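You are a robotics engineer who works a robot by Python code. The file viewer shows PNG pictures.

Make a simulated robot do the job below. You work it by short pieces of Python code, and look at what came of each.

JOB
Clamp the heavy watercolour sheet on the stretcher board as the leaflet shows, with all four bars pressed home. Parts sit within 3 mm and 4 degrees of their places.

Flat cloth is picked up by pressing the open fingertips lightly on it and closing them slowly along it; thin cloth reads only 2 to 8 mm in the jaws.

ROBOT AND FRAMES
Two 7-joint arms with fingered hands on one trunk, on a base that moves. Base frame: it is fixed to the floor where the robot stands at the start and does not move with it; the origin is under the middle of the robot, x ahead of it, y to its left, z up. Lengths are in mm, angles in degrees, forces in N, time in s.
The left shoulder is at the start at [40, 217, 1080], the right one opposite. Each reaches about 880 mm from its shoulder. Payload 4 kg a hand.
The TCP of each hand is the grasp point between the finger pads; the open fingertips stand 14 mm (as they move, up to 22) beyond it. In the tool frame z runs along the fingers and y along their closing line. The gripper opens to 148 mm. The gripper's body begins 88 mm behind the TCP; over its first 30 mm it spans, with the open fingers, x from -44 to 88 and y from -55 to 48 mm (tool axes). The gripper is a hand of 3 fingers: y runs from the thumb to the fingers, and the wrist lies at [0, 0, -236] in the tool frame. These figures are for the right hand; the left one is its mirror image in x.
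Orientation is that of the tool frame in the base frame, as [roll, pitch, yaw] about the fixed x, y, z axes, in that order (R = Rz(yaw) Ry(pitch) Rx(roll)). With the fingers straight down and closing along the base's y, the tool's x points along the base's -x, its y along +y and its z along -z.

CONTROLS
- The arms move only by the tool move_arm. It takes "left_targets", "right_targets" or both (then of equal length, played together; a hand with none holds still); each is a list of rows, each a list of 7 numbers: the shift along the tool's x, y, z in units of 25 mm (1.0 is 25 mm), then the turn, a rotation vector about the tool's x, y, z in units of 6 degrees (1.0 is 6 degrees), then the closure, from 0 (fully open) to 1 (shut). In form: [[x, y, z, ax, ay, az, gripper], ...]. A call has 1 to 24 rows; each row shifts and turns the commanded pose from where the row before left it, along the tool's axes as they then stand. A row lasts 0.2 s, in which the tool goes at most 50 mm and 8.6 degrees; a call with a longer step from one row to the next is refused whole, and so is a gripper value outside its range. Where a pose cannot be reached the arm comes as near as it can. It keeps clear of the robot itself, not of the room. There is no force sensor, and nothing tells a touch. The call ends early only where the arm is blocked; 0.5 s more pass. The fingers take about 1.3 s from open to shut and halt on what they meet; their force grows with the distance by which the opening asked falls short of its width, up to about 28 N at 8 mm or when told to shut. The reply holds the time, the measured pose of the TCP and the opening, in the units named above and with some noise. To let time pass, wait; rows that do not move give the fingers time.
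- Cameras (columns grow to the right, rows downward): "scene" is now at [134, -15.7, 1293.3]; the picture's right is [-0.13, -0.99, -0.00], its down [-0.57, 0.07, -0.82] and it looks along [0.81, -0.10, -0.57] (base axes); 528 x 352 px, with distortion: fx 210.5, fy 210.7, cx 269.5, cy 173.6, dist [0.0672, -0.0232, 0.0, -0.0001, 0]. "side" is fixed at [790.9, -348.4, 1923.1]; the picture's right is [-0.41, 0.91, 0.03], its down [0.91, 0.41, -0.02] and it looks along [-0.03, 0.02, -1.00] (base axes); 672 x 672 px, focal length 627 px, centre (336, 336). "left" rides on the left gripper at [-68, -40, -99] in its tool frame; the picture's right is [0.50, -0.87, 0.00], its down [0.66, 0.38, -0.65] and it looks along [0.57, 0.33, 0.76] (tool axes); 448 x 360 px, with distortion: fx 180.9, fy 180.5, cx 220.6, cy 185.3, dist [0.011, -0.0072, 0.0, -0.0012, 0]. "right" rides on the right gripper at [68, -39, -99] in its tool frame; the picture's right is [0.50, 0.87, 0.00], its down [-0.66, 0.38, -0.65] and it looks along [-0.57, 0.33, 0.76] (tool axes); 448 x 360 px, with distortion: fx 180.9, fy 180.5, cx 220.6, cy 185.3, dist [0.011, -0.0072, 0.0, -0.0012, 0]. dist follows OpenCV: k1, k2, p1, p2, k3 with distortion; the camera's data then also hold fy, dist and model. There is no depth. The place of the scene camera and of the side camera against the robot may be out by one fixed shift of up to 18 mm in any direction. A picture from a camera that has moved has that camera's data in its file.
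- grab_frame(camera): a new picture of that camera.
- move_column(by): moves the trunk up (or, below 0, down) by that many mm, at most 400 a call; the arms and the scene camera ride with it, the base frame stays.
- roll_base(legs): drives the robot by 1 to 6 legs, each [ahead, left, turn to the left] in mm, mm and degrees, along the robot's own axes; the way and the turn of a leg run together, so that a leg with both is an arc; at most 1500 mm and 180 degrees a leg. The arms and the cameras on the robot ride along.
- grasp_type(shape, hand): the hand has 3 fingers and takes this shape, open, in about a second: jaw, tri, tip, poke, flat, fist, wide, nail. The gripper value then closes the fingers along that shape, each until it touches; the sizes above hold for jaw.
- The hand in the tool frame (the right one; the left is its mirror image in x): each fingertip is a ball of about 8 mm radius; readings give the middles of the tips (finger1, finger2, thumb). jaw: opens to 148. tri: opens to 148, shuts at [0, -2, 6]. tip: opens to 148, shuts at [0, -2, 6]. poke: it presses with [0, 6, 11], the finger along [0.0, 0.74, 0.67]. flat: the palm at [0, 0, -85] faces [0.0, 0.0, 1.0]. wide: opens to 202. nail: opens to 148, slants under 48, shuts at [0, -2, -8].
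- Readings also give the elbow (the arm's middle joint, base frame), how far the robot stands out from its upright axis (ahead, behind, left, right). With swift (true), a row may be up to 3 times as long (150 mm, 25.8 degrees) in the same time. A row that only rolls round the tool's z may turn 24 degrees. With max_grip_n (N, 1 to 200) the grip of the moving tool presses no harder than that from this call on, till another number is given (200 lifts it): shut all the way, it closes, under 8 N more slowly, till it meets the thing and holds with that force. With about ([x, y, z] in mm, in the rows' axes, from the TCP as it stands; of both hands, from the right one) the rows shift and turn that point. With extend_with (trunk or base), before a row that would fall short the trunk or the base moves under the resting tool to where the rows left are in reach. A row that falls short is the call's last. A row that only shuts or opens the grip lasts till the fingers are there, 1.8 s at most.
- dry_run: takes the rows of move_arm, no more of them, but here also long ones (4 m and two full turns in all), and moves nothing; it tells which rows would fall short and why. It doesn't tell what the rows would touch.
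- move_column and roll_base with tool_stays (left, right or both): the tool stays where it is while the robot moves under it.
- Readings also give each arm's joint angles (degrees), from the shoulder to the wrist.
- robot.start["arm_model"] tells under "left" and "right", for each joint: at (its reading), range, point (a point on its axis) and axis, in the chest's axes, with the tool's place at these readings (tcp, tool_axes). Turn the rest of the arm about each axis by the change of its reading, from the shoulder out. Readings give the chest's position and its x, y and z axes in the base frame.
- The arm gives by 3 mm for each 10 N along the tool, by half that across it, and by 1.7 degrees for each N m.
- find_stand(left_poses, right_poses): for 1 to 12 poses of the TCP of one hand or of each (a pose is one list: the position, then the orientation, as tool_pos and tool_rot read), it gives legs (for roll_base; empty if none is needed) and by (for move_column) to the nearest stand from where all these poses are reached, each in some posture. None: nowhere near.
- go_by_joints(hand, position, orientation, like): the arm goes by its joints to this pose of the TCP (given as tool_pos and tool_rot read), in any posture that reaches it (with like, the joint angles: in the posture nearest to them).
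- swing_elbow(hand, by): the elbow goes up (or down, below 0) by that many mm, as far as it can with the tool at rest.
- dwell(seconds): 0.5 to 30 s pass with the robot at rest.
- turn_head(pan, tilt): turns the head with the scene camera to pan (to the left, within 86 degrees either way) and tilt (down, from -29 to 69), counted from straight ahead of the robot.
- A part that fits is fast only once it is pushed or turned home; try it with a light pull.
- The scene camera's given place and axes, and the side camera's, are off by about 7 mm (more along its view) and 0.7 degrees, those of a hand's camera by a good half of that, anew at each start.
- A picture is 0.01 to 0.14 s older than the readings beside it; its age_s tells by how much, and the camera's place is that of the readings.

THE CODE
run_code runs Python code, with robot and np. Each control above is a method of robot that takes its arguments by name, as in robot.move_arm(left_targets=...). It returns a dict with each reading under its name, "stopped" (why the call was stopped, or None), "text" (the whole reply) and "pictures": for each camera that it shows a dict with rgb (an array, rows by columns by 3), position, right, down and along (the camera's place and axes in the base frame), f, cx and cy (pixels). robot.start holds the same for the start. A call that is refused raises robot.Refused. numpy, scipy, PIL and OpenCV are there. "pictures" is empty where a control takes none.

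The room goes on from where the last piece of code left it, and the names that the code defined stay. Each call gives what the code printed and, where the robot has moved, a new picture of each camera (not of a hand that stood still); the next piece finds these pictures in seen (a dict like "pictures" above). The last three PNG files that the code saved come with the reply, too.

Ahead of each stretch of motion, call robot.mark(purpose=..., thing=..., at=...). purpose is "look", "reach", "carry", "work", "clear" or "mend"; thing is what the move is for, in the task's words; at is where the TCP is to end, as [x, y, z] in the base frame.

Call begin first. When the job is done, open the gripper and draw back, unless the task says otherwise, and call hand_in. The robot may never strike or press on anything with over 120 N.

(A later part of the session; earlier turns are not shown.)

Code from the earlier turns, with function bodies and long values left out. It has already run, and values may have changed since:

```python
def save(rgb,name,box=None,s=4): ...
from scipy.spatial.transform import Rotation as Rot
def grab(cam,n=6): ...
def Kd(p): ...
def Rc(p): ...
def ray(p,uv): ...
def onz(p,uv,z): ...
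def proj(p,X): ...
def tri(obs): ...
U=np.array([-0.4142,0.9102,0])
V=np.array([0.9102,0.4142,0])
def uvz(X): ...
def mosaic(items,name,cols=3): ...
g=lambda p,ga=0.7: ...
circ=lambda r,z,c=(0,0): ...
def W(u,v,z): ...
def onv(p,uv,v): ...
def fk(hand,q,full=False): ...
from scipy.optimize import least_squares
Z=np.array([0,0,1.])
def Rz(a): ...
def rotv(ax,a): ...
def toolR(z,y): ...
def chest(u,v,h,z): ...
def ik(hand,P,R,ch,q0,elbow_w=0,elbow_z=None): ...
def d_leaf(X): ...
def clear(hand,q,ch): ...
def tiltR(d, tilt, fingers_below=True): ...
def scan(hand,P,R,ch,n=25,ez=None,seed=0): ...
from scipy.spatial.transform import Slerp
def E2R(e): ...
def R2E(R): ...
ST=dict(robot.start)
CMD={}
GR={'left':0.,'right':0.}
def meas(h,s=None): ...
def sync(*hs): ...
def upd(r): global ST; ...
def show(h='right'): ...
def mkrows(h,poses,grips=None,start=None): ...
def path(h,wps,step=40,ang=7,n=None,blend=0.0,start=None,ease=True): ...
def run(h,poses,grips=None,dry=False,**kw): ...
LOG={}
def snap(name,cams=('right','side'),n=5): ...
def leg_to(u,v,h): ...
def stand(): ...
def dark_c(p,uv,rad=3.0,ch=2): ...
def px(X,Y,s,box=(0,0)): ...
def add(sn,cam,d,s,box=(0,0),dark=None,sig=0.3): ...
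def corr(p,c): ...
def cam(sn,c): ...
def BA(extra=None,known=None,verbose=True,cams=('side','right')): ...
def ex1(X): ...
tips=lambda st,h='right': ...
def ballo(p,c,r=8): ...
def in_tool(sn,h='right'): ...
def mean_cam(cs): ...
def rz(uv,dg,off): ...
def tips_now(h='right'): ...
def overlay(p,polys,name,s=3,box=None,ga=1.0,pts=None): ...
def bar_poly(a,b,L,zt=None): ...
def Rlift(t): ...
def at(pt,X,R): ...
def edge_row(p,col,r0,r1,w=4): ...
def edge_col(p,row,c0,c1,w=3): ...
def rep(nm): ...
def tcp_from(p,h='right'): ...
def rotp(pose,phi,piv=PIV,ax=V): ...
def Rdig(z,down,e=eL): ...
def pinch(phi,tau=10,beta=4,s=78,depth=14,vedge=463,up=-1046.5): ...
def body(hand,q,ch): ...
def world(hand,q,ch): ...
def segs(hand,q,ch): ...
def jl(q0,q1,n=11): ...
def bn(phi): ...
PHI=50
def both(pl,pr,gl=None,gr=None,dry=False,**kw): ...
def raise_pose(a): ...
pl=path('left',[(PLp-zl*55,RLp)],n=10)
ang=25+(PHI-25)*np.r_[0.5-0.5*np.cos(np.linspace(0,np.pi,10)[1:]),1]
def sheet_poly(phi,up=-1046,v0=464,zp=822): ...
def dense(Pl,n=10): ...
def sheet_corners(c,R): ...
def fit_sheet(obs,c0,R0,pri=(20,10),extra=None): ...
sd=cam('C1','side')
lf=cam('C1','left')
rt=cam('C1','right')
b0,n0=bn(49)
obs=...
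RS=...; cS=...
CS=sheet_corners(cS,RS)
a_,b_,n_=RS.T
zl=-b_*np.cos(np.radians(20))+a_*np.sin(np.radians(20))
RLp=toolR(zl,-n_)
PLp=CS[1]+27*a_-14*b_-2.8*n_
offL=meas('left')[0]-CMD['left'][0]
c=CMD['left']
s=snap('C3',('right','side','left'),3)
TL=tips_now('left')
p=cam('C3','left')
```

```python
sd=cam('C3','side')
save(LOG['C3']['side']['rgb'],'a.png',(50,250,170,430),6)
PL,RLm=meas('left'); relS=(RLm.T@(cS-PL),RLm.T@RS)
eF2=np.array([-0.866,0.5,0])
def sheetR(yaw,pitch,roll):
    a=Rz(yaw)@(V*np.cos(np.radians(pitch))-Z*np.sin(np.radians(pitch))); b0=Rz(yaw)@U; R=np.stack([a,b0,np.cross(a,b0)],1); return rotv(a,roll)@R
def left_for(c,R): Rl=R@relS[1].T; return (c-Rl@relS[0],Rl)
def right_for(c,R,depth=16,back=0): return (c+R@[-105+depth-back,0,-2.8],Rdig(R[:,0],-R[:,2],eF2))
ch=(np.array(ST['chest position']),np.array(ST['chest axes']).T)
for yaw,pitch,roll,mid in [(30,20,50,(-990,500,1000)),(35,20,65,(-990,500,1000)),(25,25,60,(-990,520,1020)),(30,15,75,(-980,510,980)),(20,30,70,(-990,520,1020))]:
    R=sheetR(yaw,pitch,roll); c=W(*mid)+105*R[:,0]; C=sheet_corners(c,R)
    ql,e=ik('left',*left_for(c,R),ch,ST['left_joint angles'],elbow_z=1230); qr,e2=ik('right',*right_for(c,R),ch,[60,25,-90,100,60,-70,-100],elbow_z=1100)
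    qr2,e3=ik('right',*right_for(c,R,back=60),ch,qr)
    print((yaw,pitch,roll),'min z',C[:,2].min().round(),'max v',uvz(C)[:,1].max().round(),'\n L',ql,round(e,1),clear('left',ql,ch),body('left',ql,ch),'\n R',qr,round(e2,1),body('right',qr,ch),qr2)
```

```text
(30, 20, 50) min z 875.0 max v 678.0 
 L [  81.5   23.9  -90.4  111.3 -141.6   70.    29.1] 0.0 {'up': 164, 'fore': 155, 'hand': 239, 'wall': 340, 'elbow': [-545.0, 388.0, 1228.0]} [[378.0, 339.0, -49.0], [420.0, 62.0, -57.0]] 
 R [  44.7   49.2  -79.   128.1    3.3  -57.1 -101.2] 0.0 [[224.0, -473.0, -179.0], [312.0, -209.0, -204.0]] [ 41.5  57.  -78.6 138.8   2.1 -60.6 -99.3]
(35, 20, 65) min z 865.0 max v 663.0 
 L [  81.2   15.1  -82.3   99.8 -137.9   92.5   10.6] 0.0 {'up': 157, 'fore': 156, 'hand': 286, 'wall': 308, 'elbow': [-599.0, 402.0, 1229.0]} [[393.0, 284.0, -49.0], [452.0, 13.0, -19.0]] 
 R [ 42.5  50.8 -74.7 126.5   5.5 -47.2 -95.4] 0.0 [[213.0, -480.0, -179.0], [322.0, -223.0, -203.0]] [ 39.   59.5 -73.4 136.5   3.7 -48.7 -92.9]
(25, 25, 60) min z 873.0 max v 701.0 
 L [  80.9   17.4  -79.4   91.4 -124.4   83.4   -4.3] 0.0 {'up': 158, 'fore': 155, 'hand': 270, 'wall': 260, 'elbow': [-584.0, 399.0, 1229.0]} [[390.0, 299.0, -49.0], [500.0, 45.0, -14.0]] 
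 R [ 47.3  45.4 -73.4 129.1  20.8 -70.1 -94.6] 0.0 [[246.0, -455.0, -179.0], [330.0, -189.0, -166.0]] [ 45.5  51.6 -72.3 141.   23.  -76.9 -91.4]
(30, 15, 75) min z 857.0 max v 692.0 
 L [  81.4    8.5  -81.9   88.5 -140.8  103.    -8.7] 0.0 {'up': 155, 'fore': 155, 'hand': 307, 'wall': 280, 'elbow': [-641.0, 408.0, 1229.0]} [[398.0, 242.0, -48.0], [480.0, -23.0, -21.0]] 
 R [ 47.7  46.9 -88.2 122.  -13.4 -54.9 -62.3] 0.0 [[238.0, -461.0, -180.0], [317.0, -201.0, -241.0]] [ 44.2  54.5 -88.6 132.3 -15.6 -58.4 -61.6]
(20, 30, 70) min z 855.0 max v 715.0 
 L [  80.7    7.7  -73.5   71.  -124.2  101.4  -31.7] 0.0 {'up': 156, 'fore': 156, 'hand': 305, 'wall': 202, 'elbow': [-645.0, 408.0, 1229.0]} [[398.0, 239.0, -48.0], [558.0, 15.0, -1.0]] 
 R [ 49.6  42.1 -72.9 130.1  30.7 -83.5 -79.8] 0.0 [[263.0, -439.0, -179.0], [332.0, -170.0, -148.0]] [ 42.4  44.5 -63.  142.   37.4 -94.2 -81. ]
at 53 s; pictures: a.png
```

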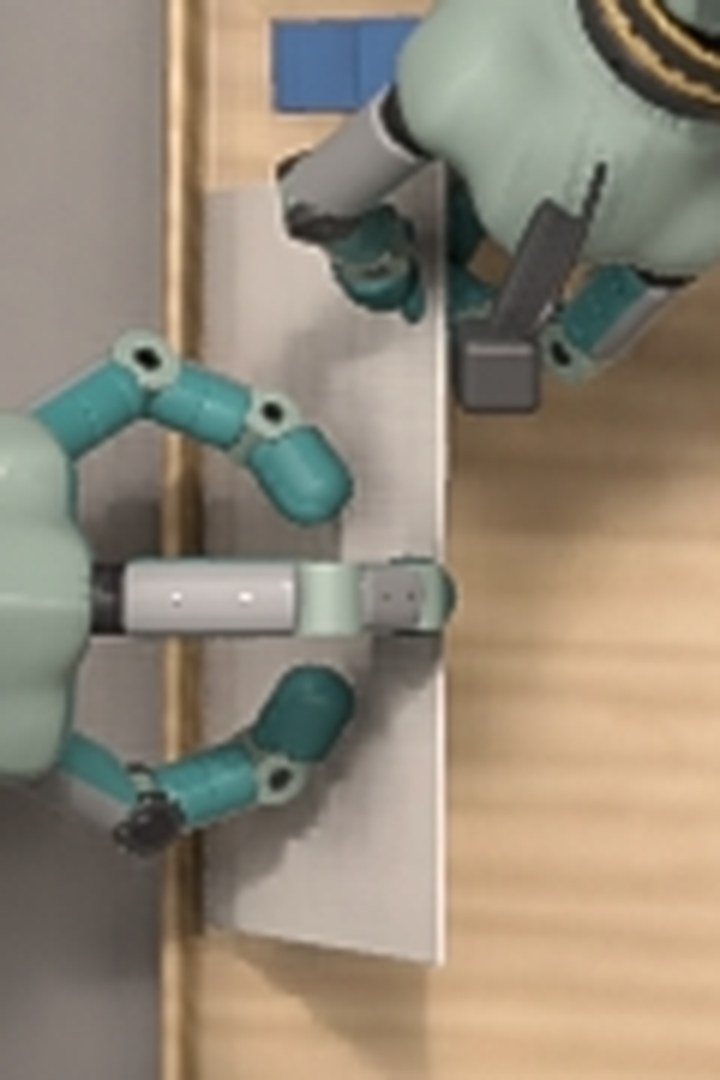

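```python
def hand_model(h,gq):
    t=np.clip(gq/0.7,0,1); t2=np.clip((gq-0.7)/0.3,0,1)
    o=np.array([[38,-80],[66,-45],[78,-13],[82,6.]]);m=np.array([[38,-80],[60,-42],[45,-10],[30,10.]]);c=np.array([[38,-80],[45,-38],[22,-12],[8,5.]])
    K=o+(m-o)*t+(c-m)*t2; S=[]
    for az in(30,150,-90):
        e=np.array([np.cos(np.radians(az)),np.sin(np.radians(az)),0])
        for i in range(3):
            for s in(0,.33,.66,1): r_,z_=K[i]+s*(K[i+1]-K[i]); S.append([*(e*r_+[0,0,z_]),11 if i<2 else 9.5])
    sx=1 if h=='right' else -1
    S+=[[0,0,-112,50],[0,0,-160,42],[0,0,-200,48],[0,0,-236,62],[sx*72,-42,-106,20],[sx*48,-28,-120,14]]
    return np.array(S)
def hw(h,pose,gq): M=hand_model(h,gq); return pose[0]+M[:,:3]@pose[1].T,M[:,3]
def d_hh(A,B): return (np.linalg.norm(A[0][:,None]-B[0][None],axis=2)-A[1][:,None]-B[1][None]).min()
def d_sheet(A,c,R): l=(A[0]-c)@R; return (np.linalg.norm(np.maximum(np.abs(l)-[105,74,0.5],0),axis=1)-A[1]).min()
def right_for(c,R,depth=16,back=0): return (c+R@[-105+depth-back,0,1.8],Rdig(R[:,0],-R[:,2],eF2))
RH=sheetR(30,20,50); cH=W(-965,520,990)+105*RH[:,0]
Lh=left_for(cH,RH); Rh=right_for(cH,RH,back=65)
Rr0=(CMD['right'][0]+60*n_+4*b_,CMD['right'][1]); sl=Slerp([0,1],Rot.from_matrix([Rr0[1],Rh[1]]))
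print('turn',np.degrees((Rot.from_matrix(Rr0[1]).inv()*Rot.from_matrix(Rh[1])).magnitude()))
pr=path('right',[(W(-1060,515,985),sl(0.4).as_matrix()),(W(-1045,465,1005),sl(0.8).as_matrix()),Rh],n=22,blend=25,start=Rr0)
cl=CMD['left']
pl=path('left',[(cl[0]+W(10,0,45),cl[1]),Lh],n=18,blend=20,step=14); pl=pl+[pl[-1]]*4
gr=np.minimum(np.linspace(0,2.2,23)[1:],0.68); ql=ST['left_joint angles'];qr=ST['right_joint angles']
for i in range(0,22,2):
    c=pl[i][0]+pl[i][1]@relS[0];R=pl[i][1]@relS[1]; A=hw('right',pr[i],gr[max(i-2,0)]);B=hw('left',pl[i],1); qr,e=ik('right',*pr[i],ch,qr)
    print(i,'hands',d_hh(A,B).round(),'sheet',d_sheet(A,c,R).round(),'low',sheet_corners(c,R)[:,2].min().round(),qr,round(e,1))
print('final',d_hh(hw('right',right_for(cH,RH),0.68),hw('left',Lh,1)),d_hh(hw('right',right_for(cH,RH),0.68),hw('left',Lh,.7)),'open',d_hh(hw('right',Rr0,0),hw('left',cl,1)))
robot.mark(purpose='clear',thing='nail off the watercolour sheet',at=Rr0[0].tolist())
r=run('right',path('right',[Rr0],step=20)); show('left')
s=snap('C4',('right','side','left'),3)
p=cam('C4','left'); overlay(p,[dense(CS[[0,1,2,3,0]])],'a.png',3,None,0.7)
```

```text
turn 105.39875675237798
0 hands 56.0 sheet 53.0 low 828.0 [  60.6   37.2  -62.9   75.1  125.7  -82.1 -102.8] 0.0
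2 hands 49.0 sheet 48.0 low 843.0 [  58.4   42.2  -61.7   87.   116.3  -77.5 -103.4] 0.0
4 hands 33.0 sheet 46.0 low 858.0 [  55.9   46.8  -60.4   97.6  106.9  -73.7 -104.1] 0.0
6 hands 41.0 sheet 53.0 low 868.0 [  52.9   51.   -58.8  107.1   97.2  -70.4 -105. ] 0.0
8 hands 60.0 sheet 58.0 low 868.0 [  49.2   54.6  -57.1  115.6   86.8  -67.4 -105.9] 0.0
10 hands 73.0 sheet 49.0 low 867.0 [  45.1   56.2  -55.6  123.    74.7  -65.9 -105.4] 0.0
12 hands 85.0 sheet 47.0 low 866.0 [  40.3   57.1  -54.2  129.3   62.4  -64.9 -105.7] 0.0
14 hands 96.0 sheet 56.0 low 865.0 [  34.9   57.8  -53.1  134.4   49.7  -63.7 -107.2] 0.0
16 hands 102.0 sheet 67.0 low 865.0 [  29.7   57.3  -52.5  137.8   36.8  -62.2 -110. ] 0.0
18 hands 75.0 sheet 53.0 low 865.0 [  27.2   52.4  -53.9  137.4   25.   -61.9 -114.6] 0.0
20 hands 50.0 sheet 36.0 low 865.0 [  26.    48.3  -55.8  135.6   15.1  -59.9 -119.3] 0.0
final 10.687976702954256 4.815180540504581 open 51.09036591633573
t 55.4 left uvz [-956.5  492.2  920.8] err uvz [-1.7  2.3 -1.2] rot err [-0.3 -0.1  0. ] w 8.8 
  tips [[-3.8, 3.2, 3.1], [5.7, 3.2, 1.6], [0.3, -6.7, 3.1]] 
  q [68.8, 24.7, -99.1, 107.4, -155.4, 47.1, 7.8] elbow [-541.2  361.5 1155.2] chest z 1281.1
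at 55 s; pictures: scene, right, side, a.png
```

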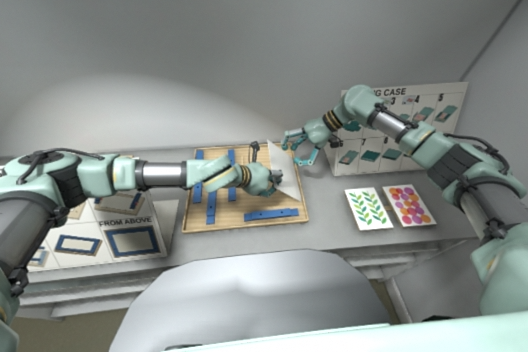

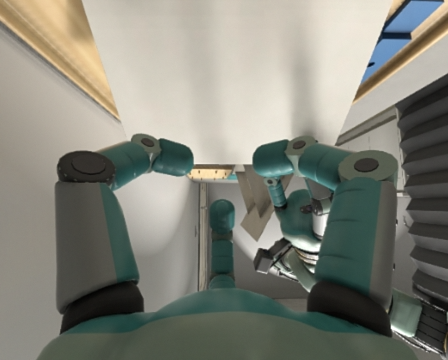

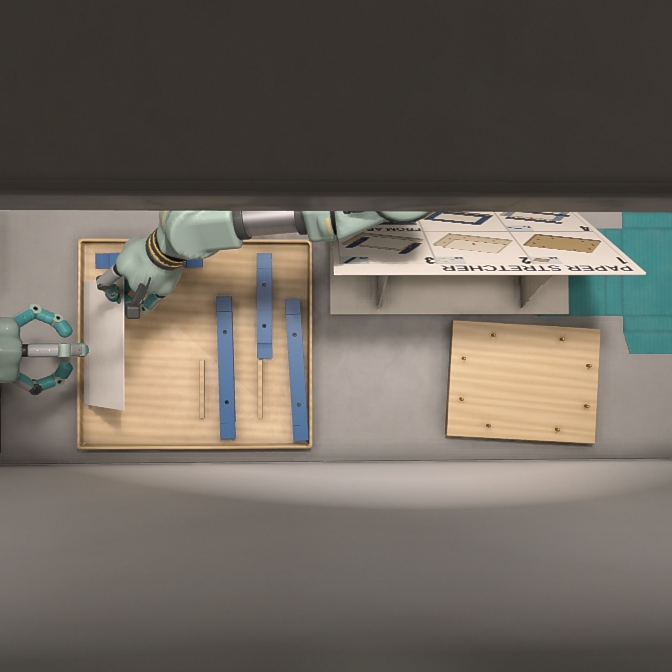

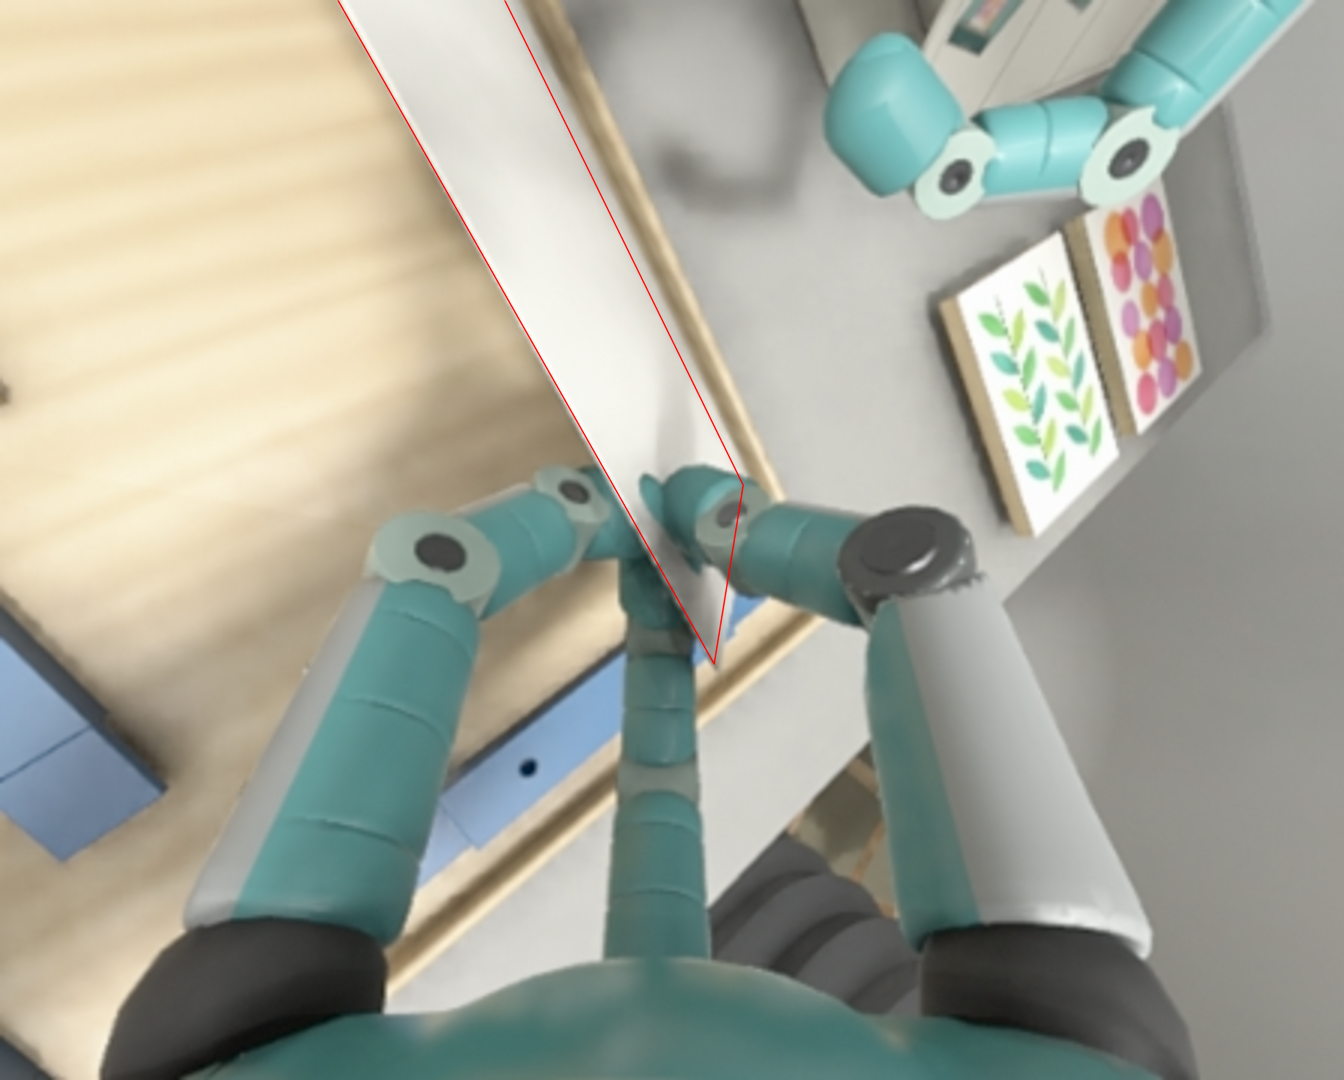

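```python
def right_for(c,R,depth=16,back=0,side=-8): return (c+R@[-105+depth-back,side,1.8],Rdig(R[:,0],-R[:,2],eF2))
Rh=right_for(cH,RH,back=60)
pr=path('right',[(W(-1060,515,985),sl(0.4).as_matrix()),(W(-1045,470,1000),sl(0.8).as_matrix()),Rh],n=22,blend=25)
r=both(pl,pr,gr=gr,dry=True)
if r.get('every row is in reach') is not None or 'every row' in r['text']:
    robot.mark(purpose='carry',thing='watercolour sheet, lifted to the right hand',at=Lh[0].tolist())
    upd(robot.grasp_type(shape='jaw',hand='right')); GR['right']=0
    r=both(pl,pr,gr=gr); show('left'); show('right')
    s=snap('D0',('right','side','left','scene'),3)
    PL,RLm=tcp_from(s['left'],'left'); c1=PL+RLm@relS[0]; R1=RLm@relS[1]; C=sheet_corners(c1,R1)
    for nm,f in(('right','a.png'),('left','b.png')): overlay(cam('D0',nm),[dense(C[[0,1,2,3,0]])],f,3,None,0.7)
    overlay(cam('D0','side'),[dense(C[[0,1,2,3,0]])],'c.png',5,(20,205,260,445),0.9)
```

```text
every row is in reach
left fingertips at the last pose, as now bent (base frame): [[867.0, -603.0, 1018.0], [862.0, -612.0, 1019.0], [873.0, -610.0, 1024.0]]
right fingertips at the last pose, as now bent (base frame): [[870.0, -728.0, 992.0], [826.0, -700.0, 984.0], [850.0, -697.0, 1030.0]]
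t 61.3 left uvz [-912.   537.2 1022.7] err uvz [-2.6  1.8  0.2] rot err [-0.2 -0.2 -0.1] w 8.8 
  tips [[-4.4, 3.8, 2.2], [5.7, 3.2, 1.6], [0.3, -6.7, 3.1]] 
  q [80.4, 26.9, -90.0, 108.6, -138.7, 67.0, 24.4] elbow [-527.4  378.2 1226.3] chest z 1280.8
t 61.3 right uvz [-993.3  486.2  998.4] err uvz [-1.1  0.2 -2. ] rot err [-0.  -0.1  0.2] w 46.7 
  tips [[26.6, 16.1, 5.4], [-27.2, 15.8, 5.7], [-0.1, -31.4, 6.2]] 
  q [26.6, 48.6, -58.4, 133.7, 10.5, -56.9, -118.1] elbow [-1355.6   168.1  1060. ] chest z 1280.8
at 61 s; pictures: scene, right, left, side, a.png, b.png, c.png
```

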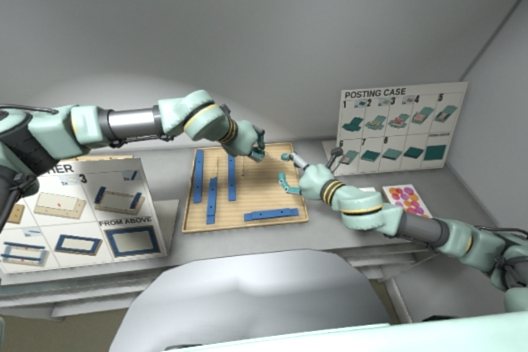

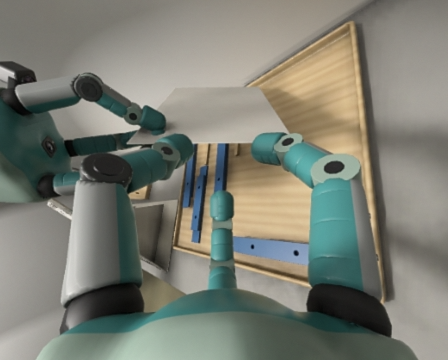

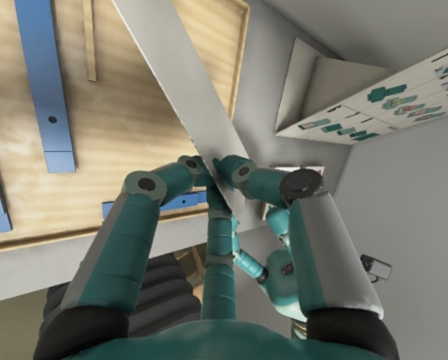

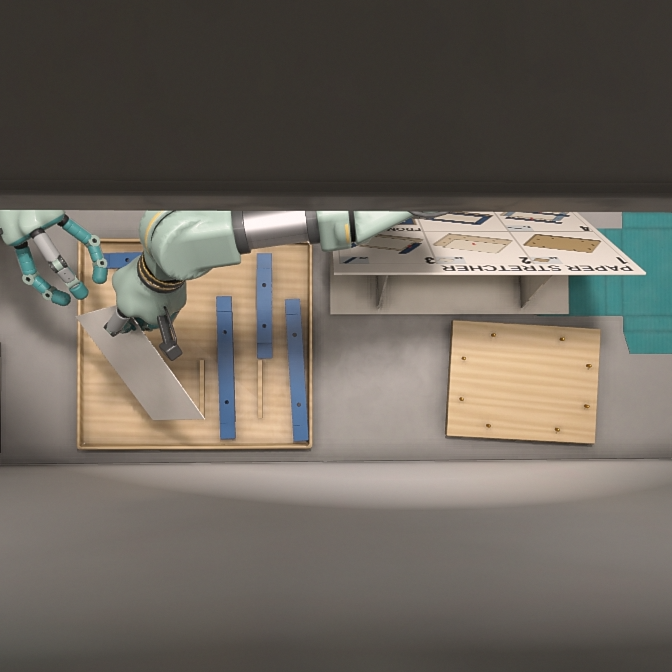

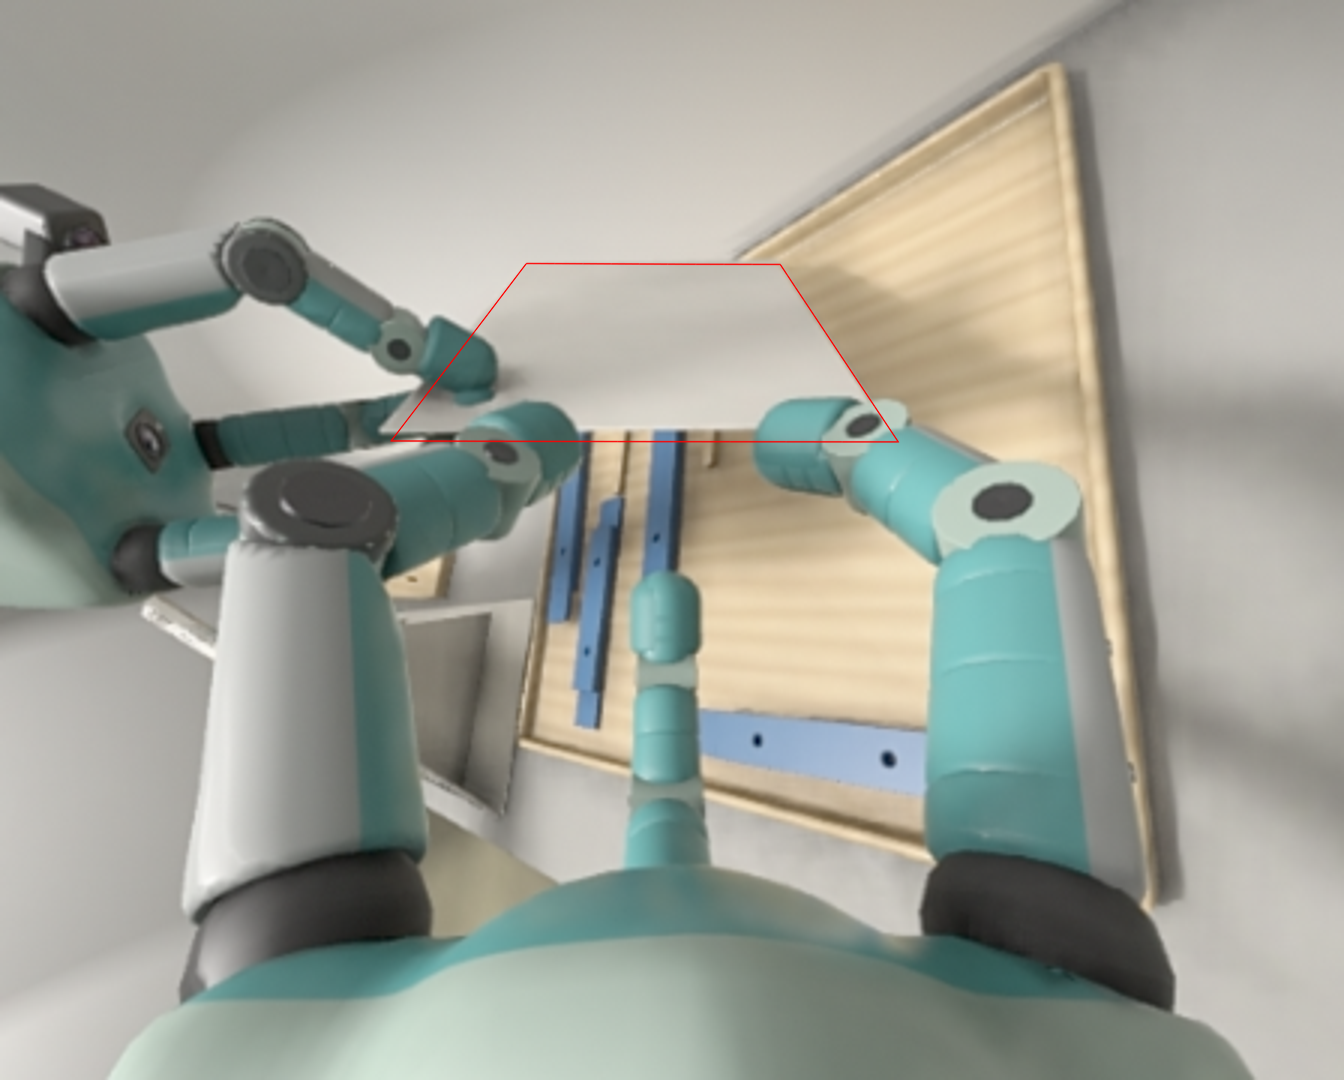

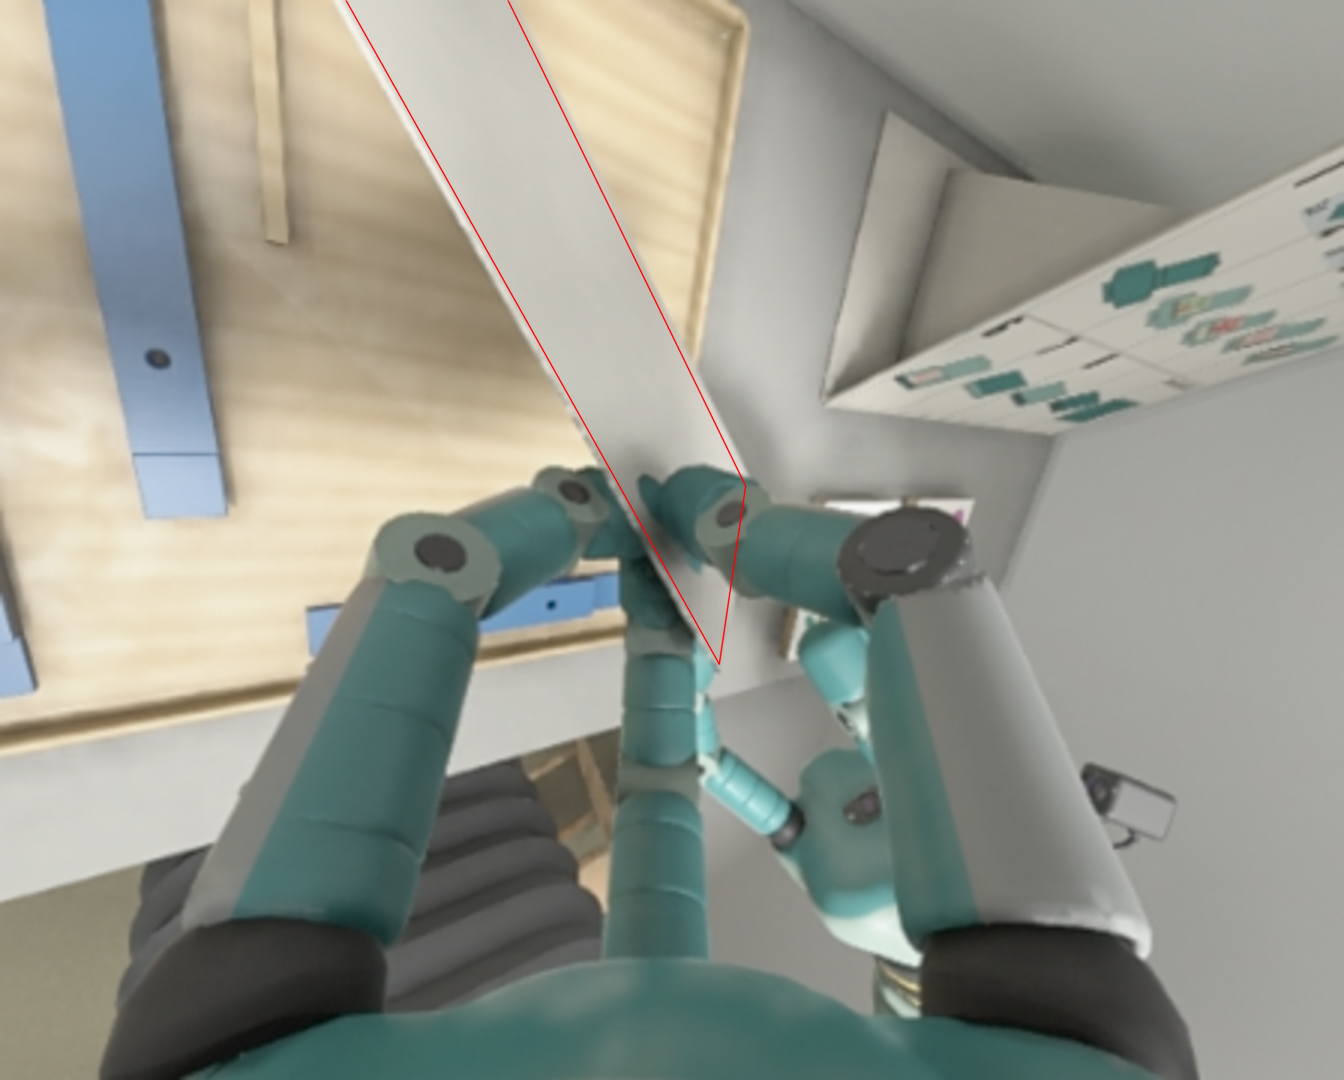

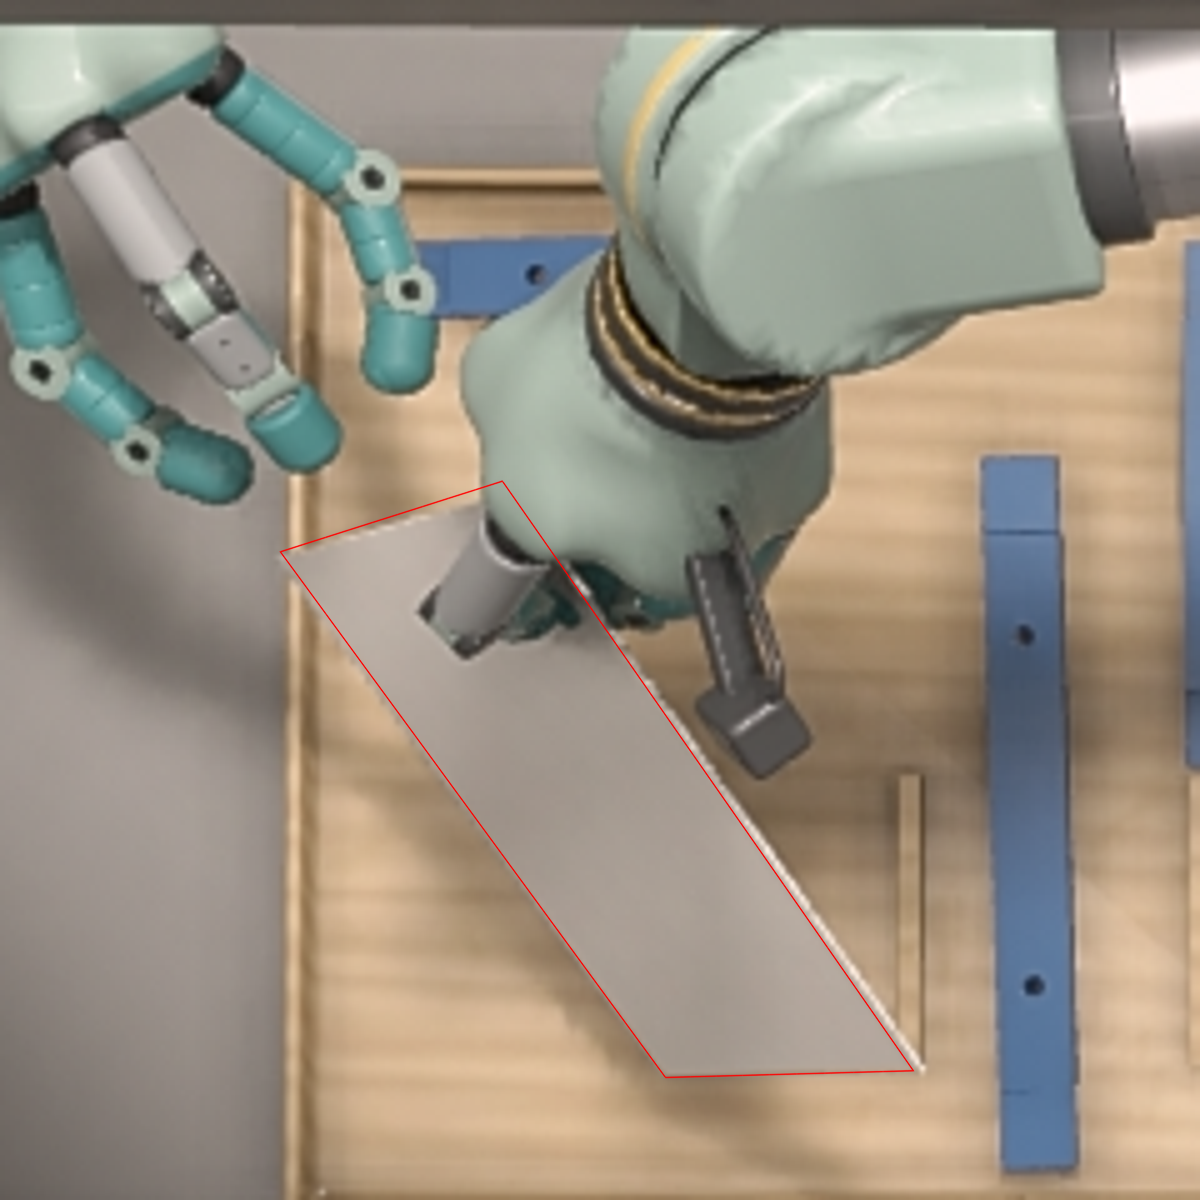

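```python
sd=cam('D0','side'); rt=cam('D0','right')
obs=[(sd,0,px(277,555,5,(20,205)),.4),(sd,2,px(923,1072,5,(20,205)),.4),(sd,3,px(664,1077,5,(20,205)),.4),(rt,1,px(380,431,3),.6),(rt,2,px(528,261,3),.7),(rt,3,px(781,263,3),.7),(rt,(0,1),[px(600,429,3),px(740,429,3)],.5)]
c2,R2=fit_sheet(obs,c1,R1); print(R1.T@(c2-c1),np.degrees(Rot.from_matrix(R1.T@R2).as_rotvec()))
offR=meas('right')[0]-CMD['right'][0]
tg=right_for(c2,R2,depth=15); tg=(tg[0]-offR,tg[1]); pre=(tg[0]-R2[:,0]*28,tg[1])
print('hand gap',d_hh(hw('right',right_for(c2,R2),0.68),hw('left',meas('left'),1)))
robot.mark(purpose='reach',thing='short edge of the watercolour sheet',at=tg[0].tolist())
r=run('right',path('right',[pre,tg],step=16)); show()
s=snap('D1',('right','side','left'),3); T=tips(ST); print('tips in sheet axes',(T-c2)@R2)
C=sheet_corners(c2,R2); p=cam('D1','right'); overlay(p,[dense(C[[0,1,2,3,0]])]+[ballo(p,t) for t in T],'a.png',3,None,0.7)
```

```text
fit cost 3.6 sd [0.26, 0.43, 0.45, 0.3, 0.2, 0.17]
[1.6 1.8 0.9] [-0.8  1.  -1.1]
hand gap 15.426559230284468
t 62.9 right uvz [-966.2  534.8  983.6] err uvz [-1.3 -0.5 -0.5] rot err [ 0.2 -0.3  0.4] w 46.7 
  tips [[26.6, 16.1, 5.4], [-27.2, 15.8, 5.7], [-0.1, -31.4, 6.2]] 
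  q [33.5, 42.1, -61.4, 123.2, 14.1, -54.4, -121.6] elbow [-1325.3   211.1  1051.1] chest z 1280.8
tips in sheet axes [[-85.6 -34.3  17.2]
 [-85.5  -6.9 -29. ]
 [-85.1  20.1  18.2]]
at 63 s; pictures: scene, right, side, a.png
```

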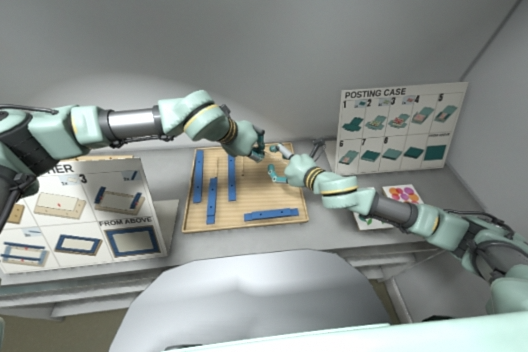

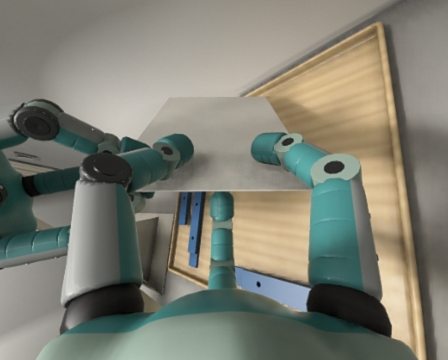

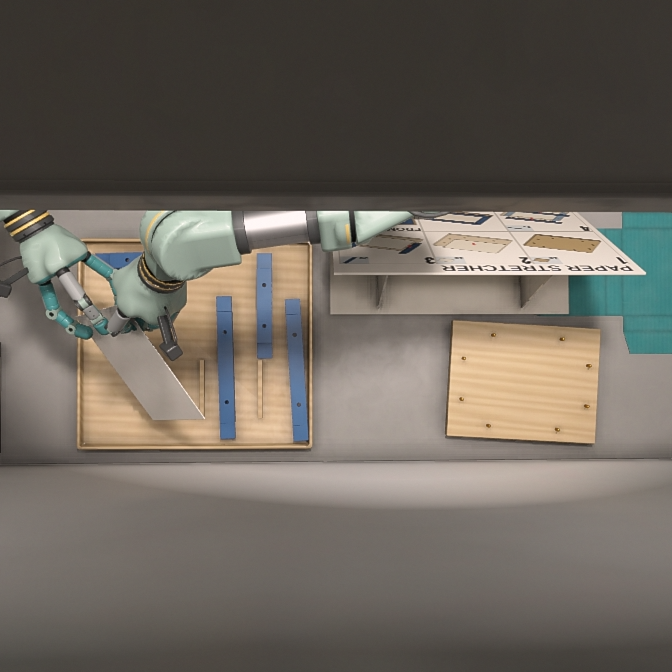

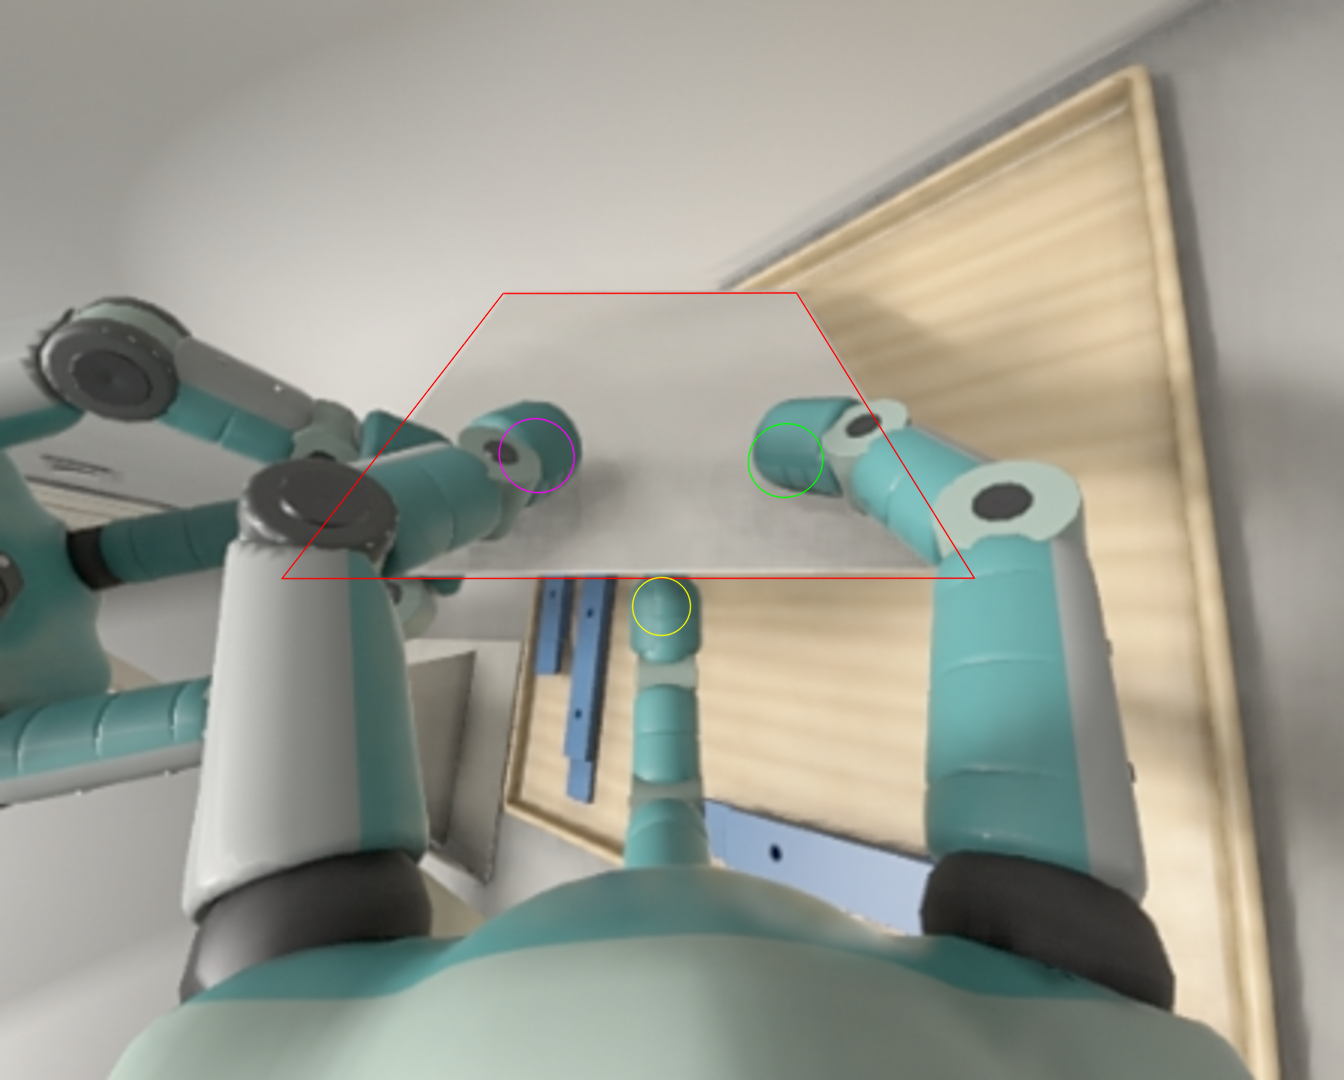

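```python
c=CMD['right']
r=run('right',[c]*4,grips=[0.8,0.88,0.95,1.0],max_grip_n=18); show(); show('left')
s=snap('D2',('right','side','left'),3); T=tips(ST); print('tips in sheet axes',(T-c2)@R2,(tips_now()-c2)@R2)
p=cam('D2','right'); overlay(p,[dense(C[[0,1,2,3,0]])]+[ballo(p,t) for t in T],'a.png',5,(80,70,360,250),0.7)
save(g(s['left'],0.7),'b.png',(130,100,400,300),4.5)
```

```text
t 66.0 right uvz [-966.3  534.9  983.9] err uvz [-1.4 -0.4 -0.2] rot err [ 0.1 -0.3  0.4] w 6.2 
  tips [[6.2, 3.9, 2.9], [-8.0, 4.4, 3.8], [-0.2, -5.6, 3.4]] 
  q [33.5, 42.1, -61.4, 123.2, 14.1, -54.4, -121.5] elbow [-1322.7   213.2  1049. ] chest z 1280.8
t 66.0 left uvz [-910.7  538.5 1022.2] err uvz [-1.3  3.  -0.3] rot err [-0.3 -0.2 -0.1] w 8.8 
  tips [[-4.4, 3.8, 2.2], [5.9, 4.5, 2.4], [0.3, -6.7, 3.1]] 
  q [80.4, 26.9, -90.0, 108.6, -138.6, 66.9, 24.3] elbow [-527.4  378.2 1226.3] chest z 1280.8
tips in sheet axes [[-88.3 -13.3   6.1]
 [-87.5  -6.6  -6.4]
 [-87.9  -1.9   5.4]] [[-87.1 -13.2   4.5]
 [-86.6  -7.   -7.4]
 [-86.5  -2.5   4. ]]
at 66 s; pictures: scene, right, side, a.png, b.png
```

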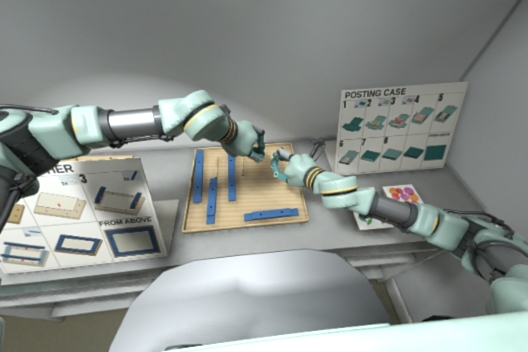

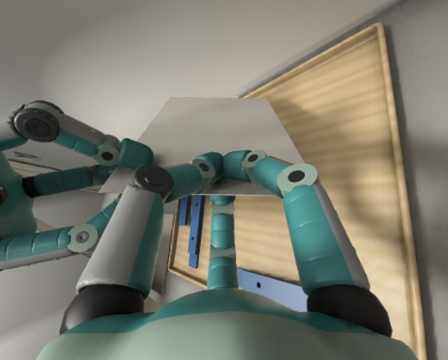

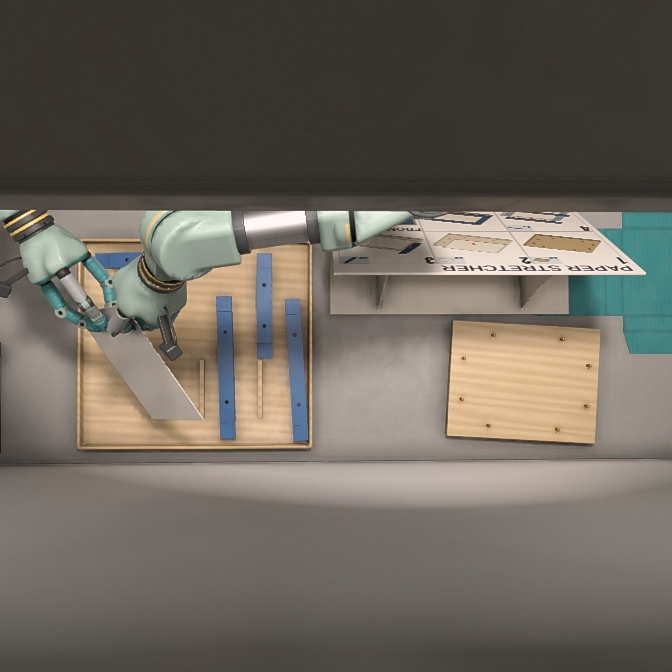

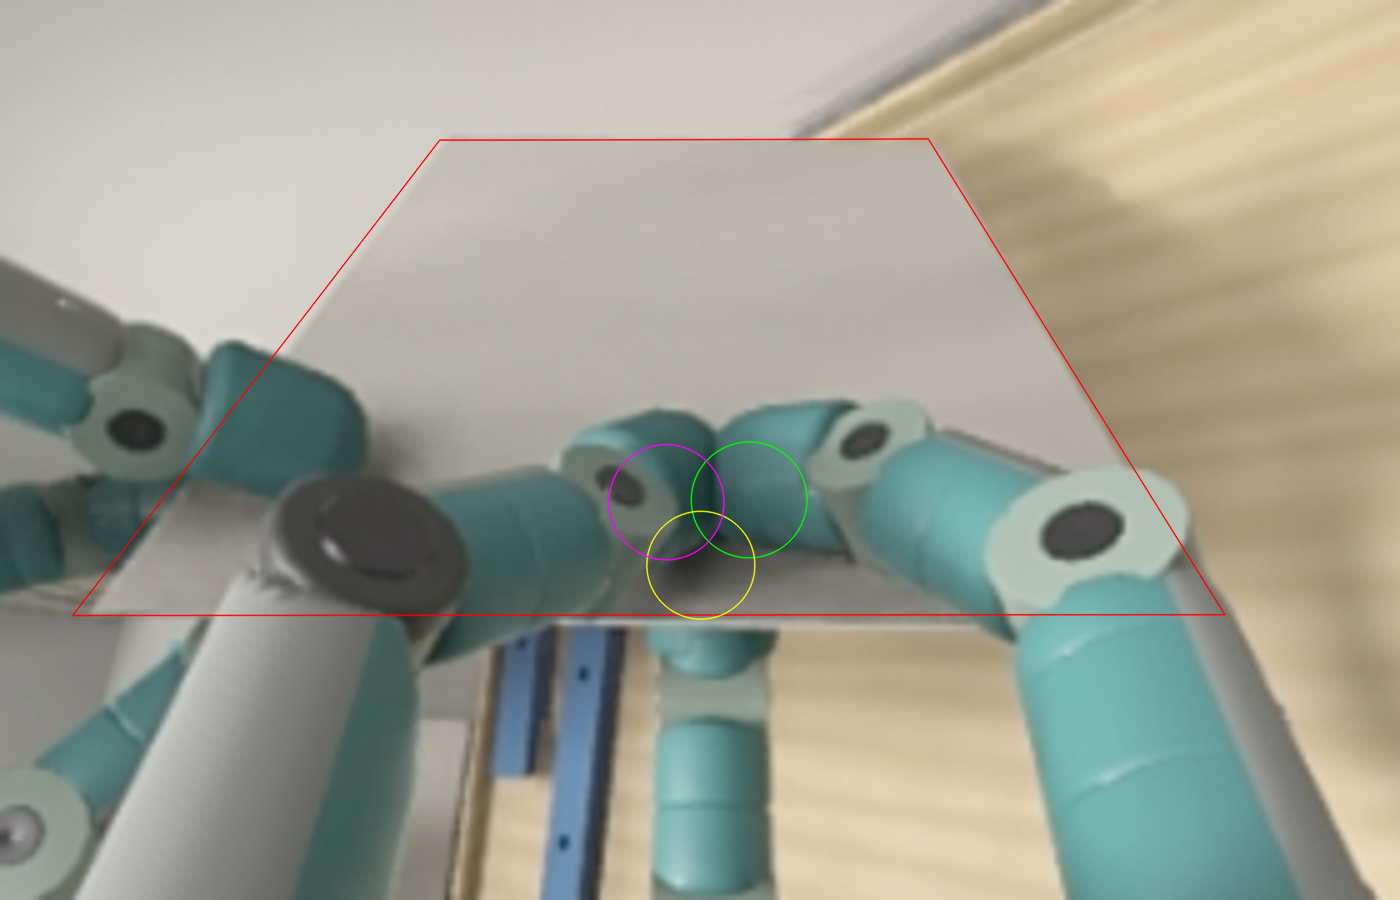

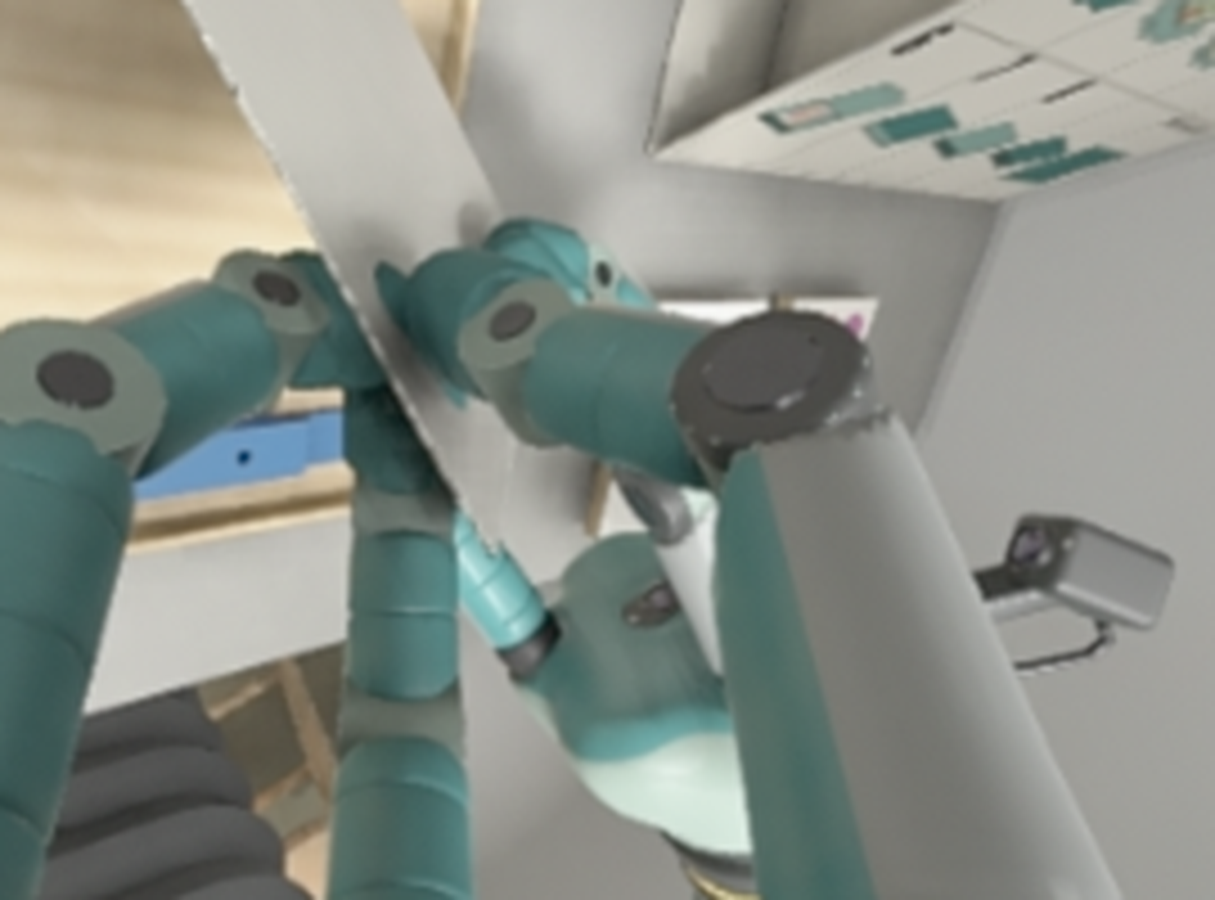

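```python
c=CMD['left']; zl=c[1][:,2]
Rpk=toolR(-Z-0.35*U+0.15*V,c[1][:,1]); Ppk=W(-720,380,1185)
pl=[c,c]+path('left',[(c[0]-zl*55,c[1]),(Ppk,Rpk)],step=35,blend=25)
robot.mark(purpose='clear',thing='left hand off the watercolour sheet',at=Ppk.tolist())
gl=[0.85,0.75]+[0.72]*(len(pl)-2)
print(min(d_hh(hw('left',p_,0.72),hw('right',meas('right'),1)) for p_ in pl))
r=run('left',pl,grips=gl,dry=True)
if 'every row' in r['text']:
    r=run('left',[c],grips=[0.74]); r=run('left',pl[2:],grips=0.72); show('left'); show('right')
    s=snap('D3',('right','side'),4)
    overlay(cam('D3','right'),[dense(C[[0,1,2,3,0]])],'a.png',5,(80,70,360,250),0.7)
    overlay(cam('D3','side'),[dense(C[[0,1,2,3,0]])],'c.png',6,(50,280,240,440),0.9)
```

```text
24.80656542753652
every row is in reach
left fingertips at the last pose, as now bent (base frame): [[645.0, -495.0, 1180.0], [640.0, -504.0, 1182.0], [653.0, -503.0, 1185.0]]
t 70.2 left uvz [-721.   381.1 1183.9] err uvz [-1.   1.1 -1.1] rot err [ 0.2 -0.4 -0.1] w 42.0 
  tips [[-25.1, 13.0, 6.1], [24.1, 14.1, 5.9], [-0.2, -28.2, 6.2]] 
  q [106.6, 55.4, -82.5, 132.6, -101.8, 93.8, 3.9] elbow [-381.1  265.5 1355. ] chest z 1282.7
t 70.2 right uvz [-965.4  535.   982. ] err uvz [-0.5 -0.3 -2.1] rot err [ 0.3 -0.3  0.3] w 6.8 
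  tips [[6.2, 3.9, 2.9], [-8.0, 5.3, 2.4], [-0.2, -5.6, 3.4]] 
  q [33.4, 42.0, -61.4, 122.8, 13.8, -53.9, -121.7] elbow [-1324.6   211.9  1048.3] chest z 1282.7
at 70 s; pictures: scene, left, side, a.png, c.png
```

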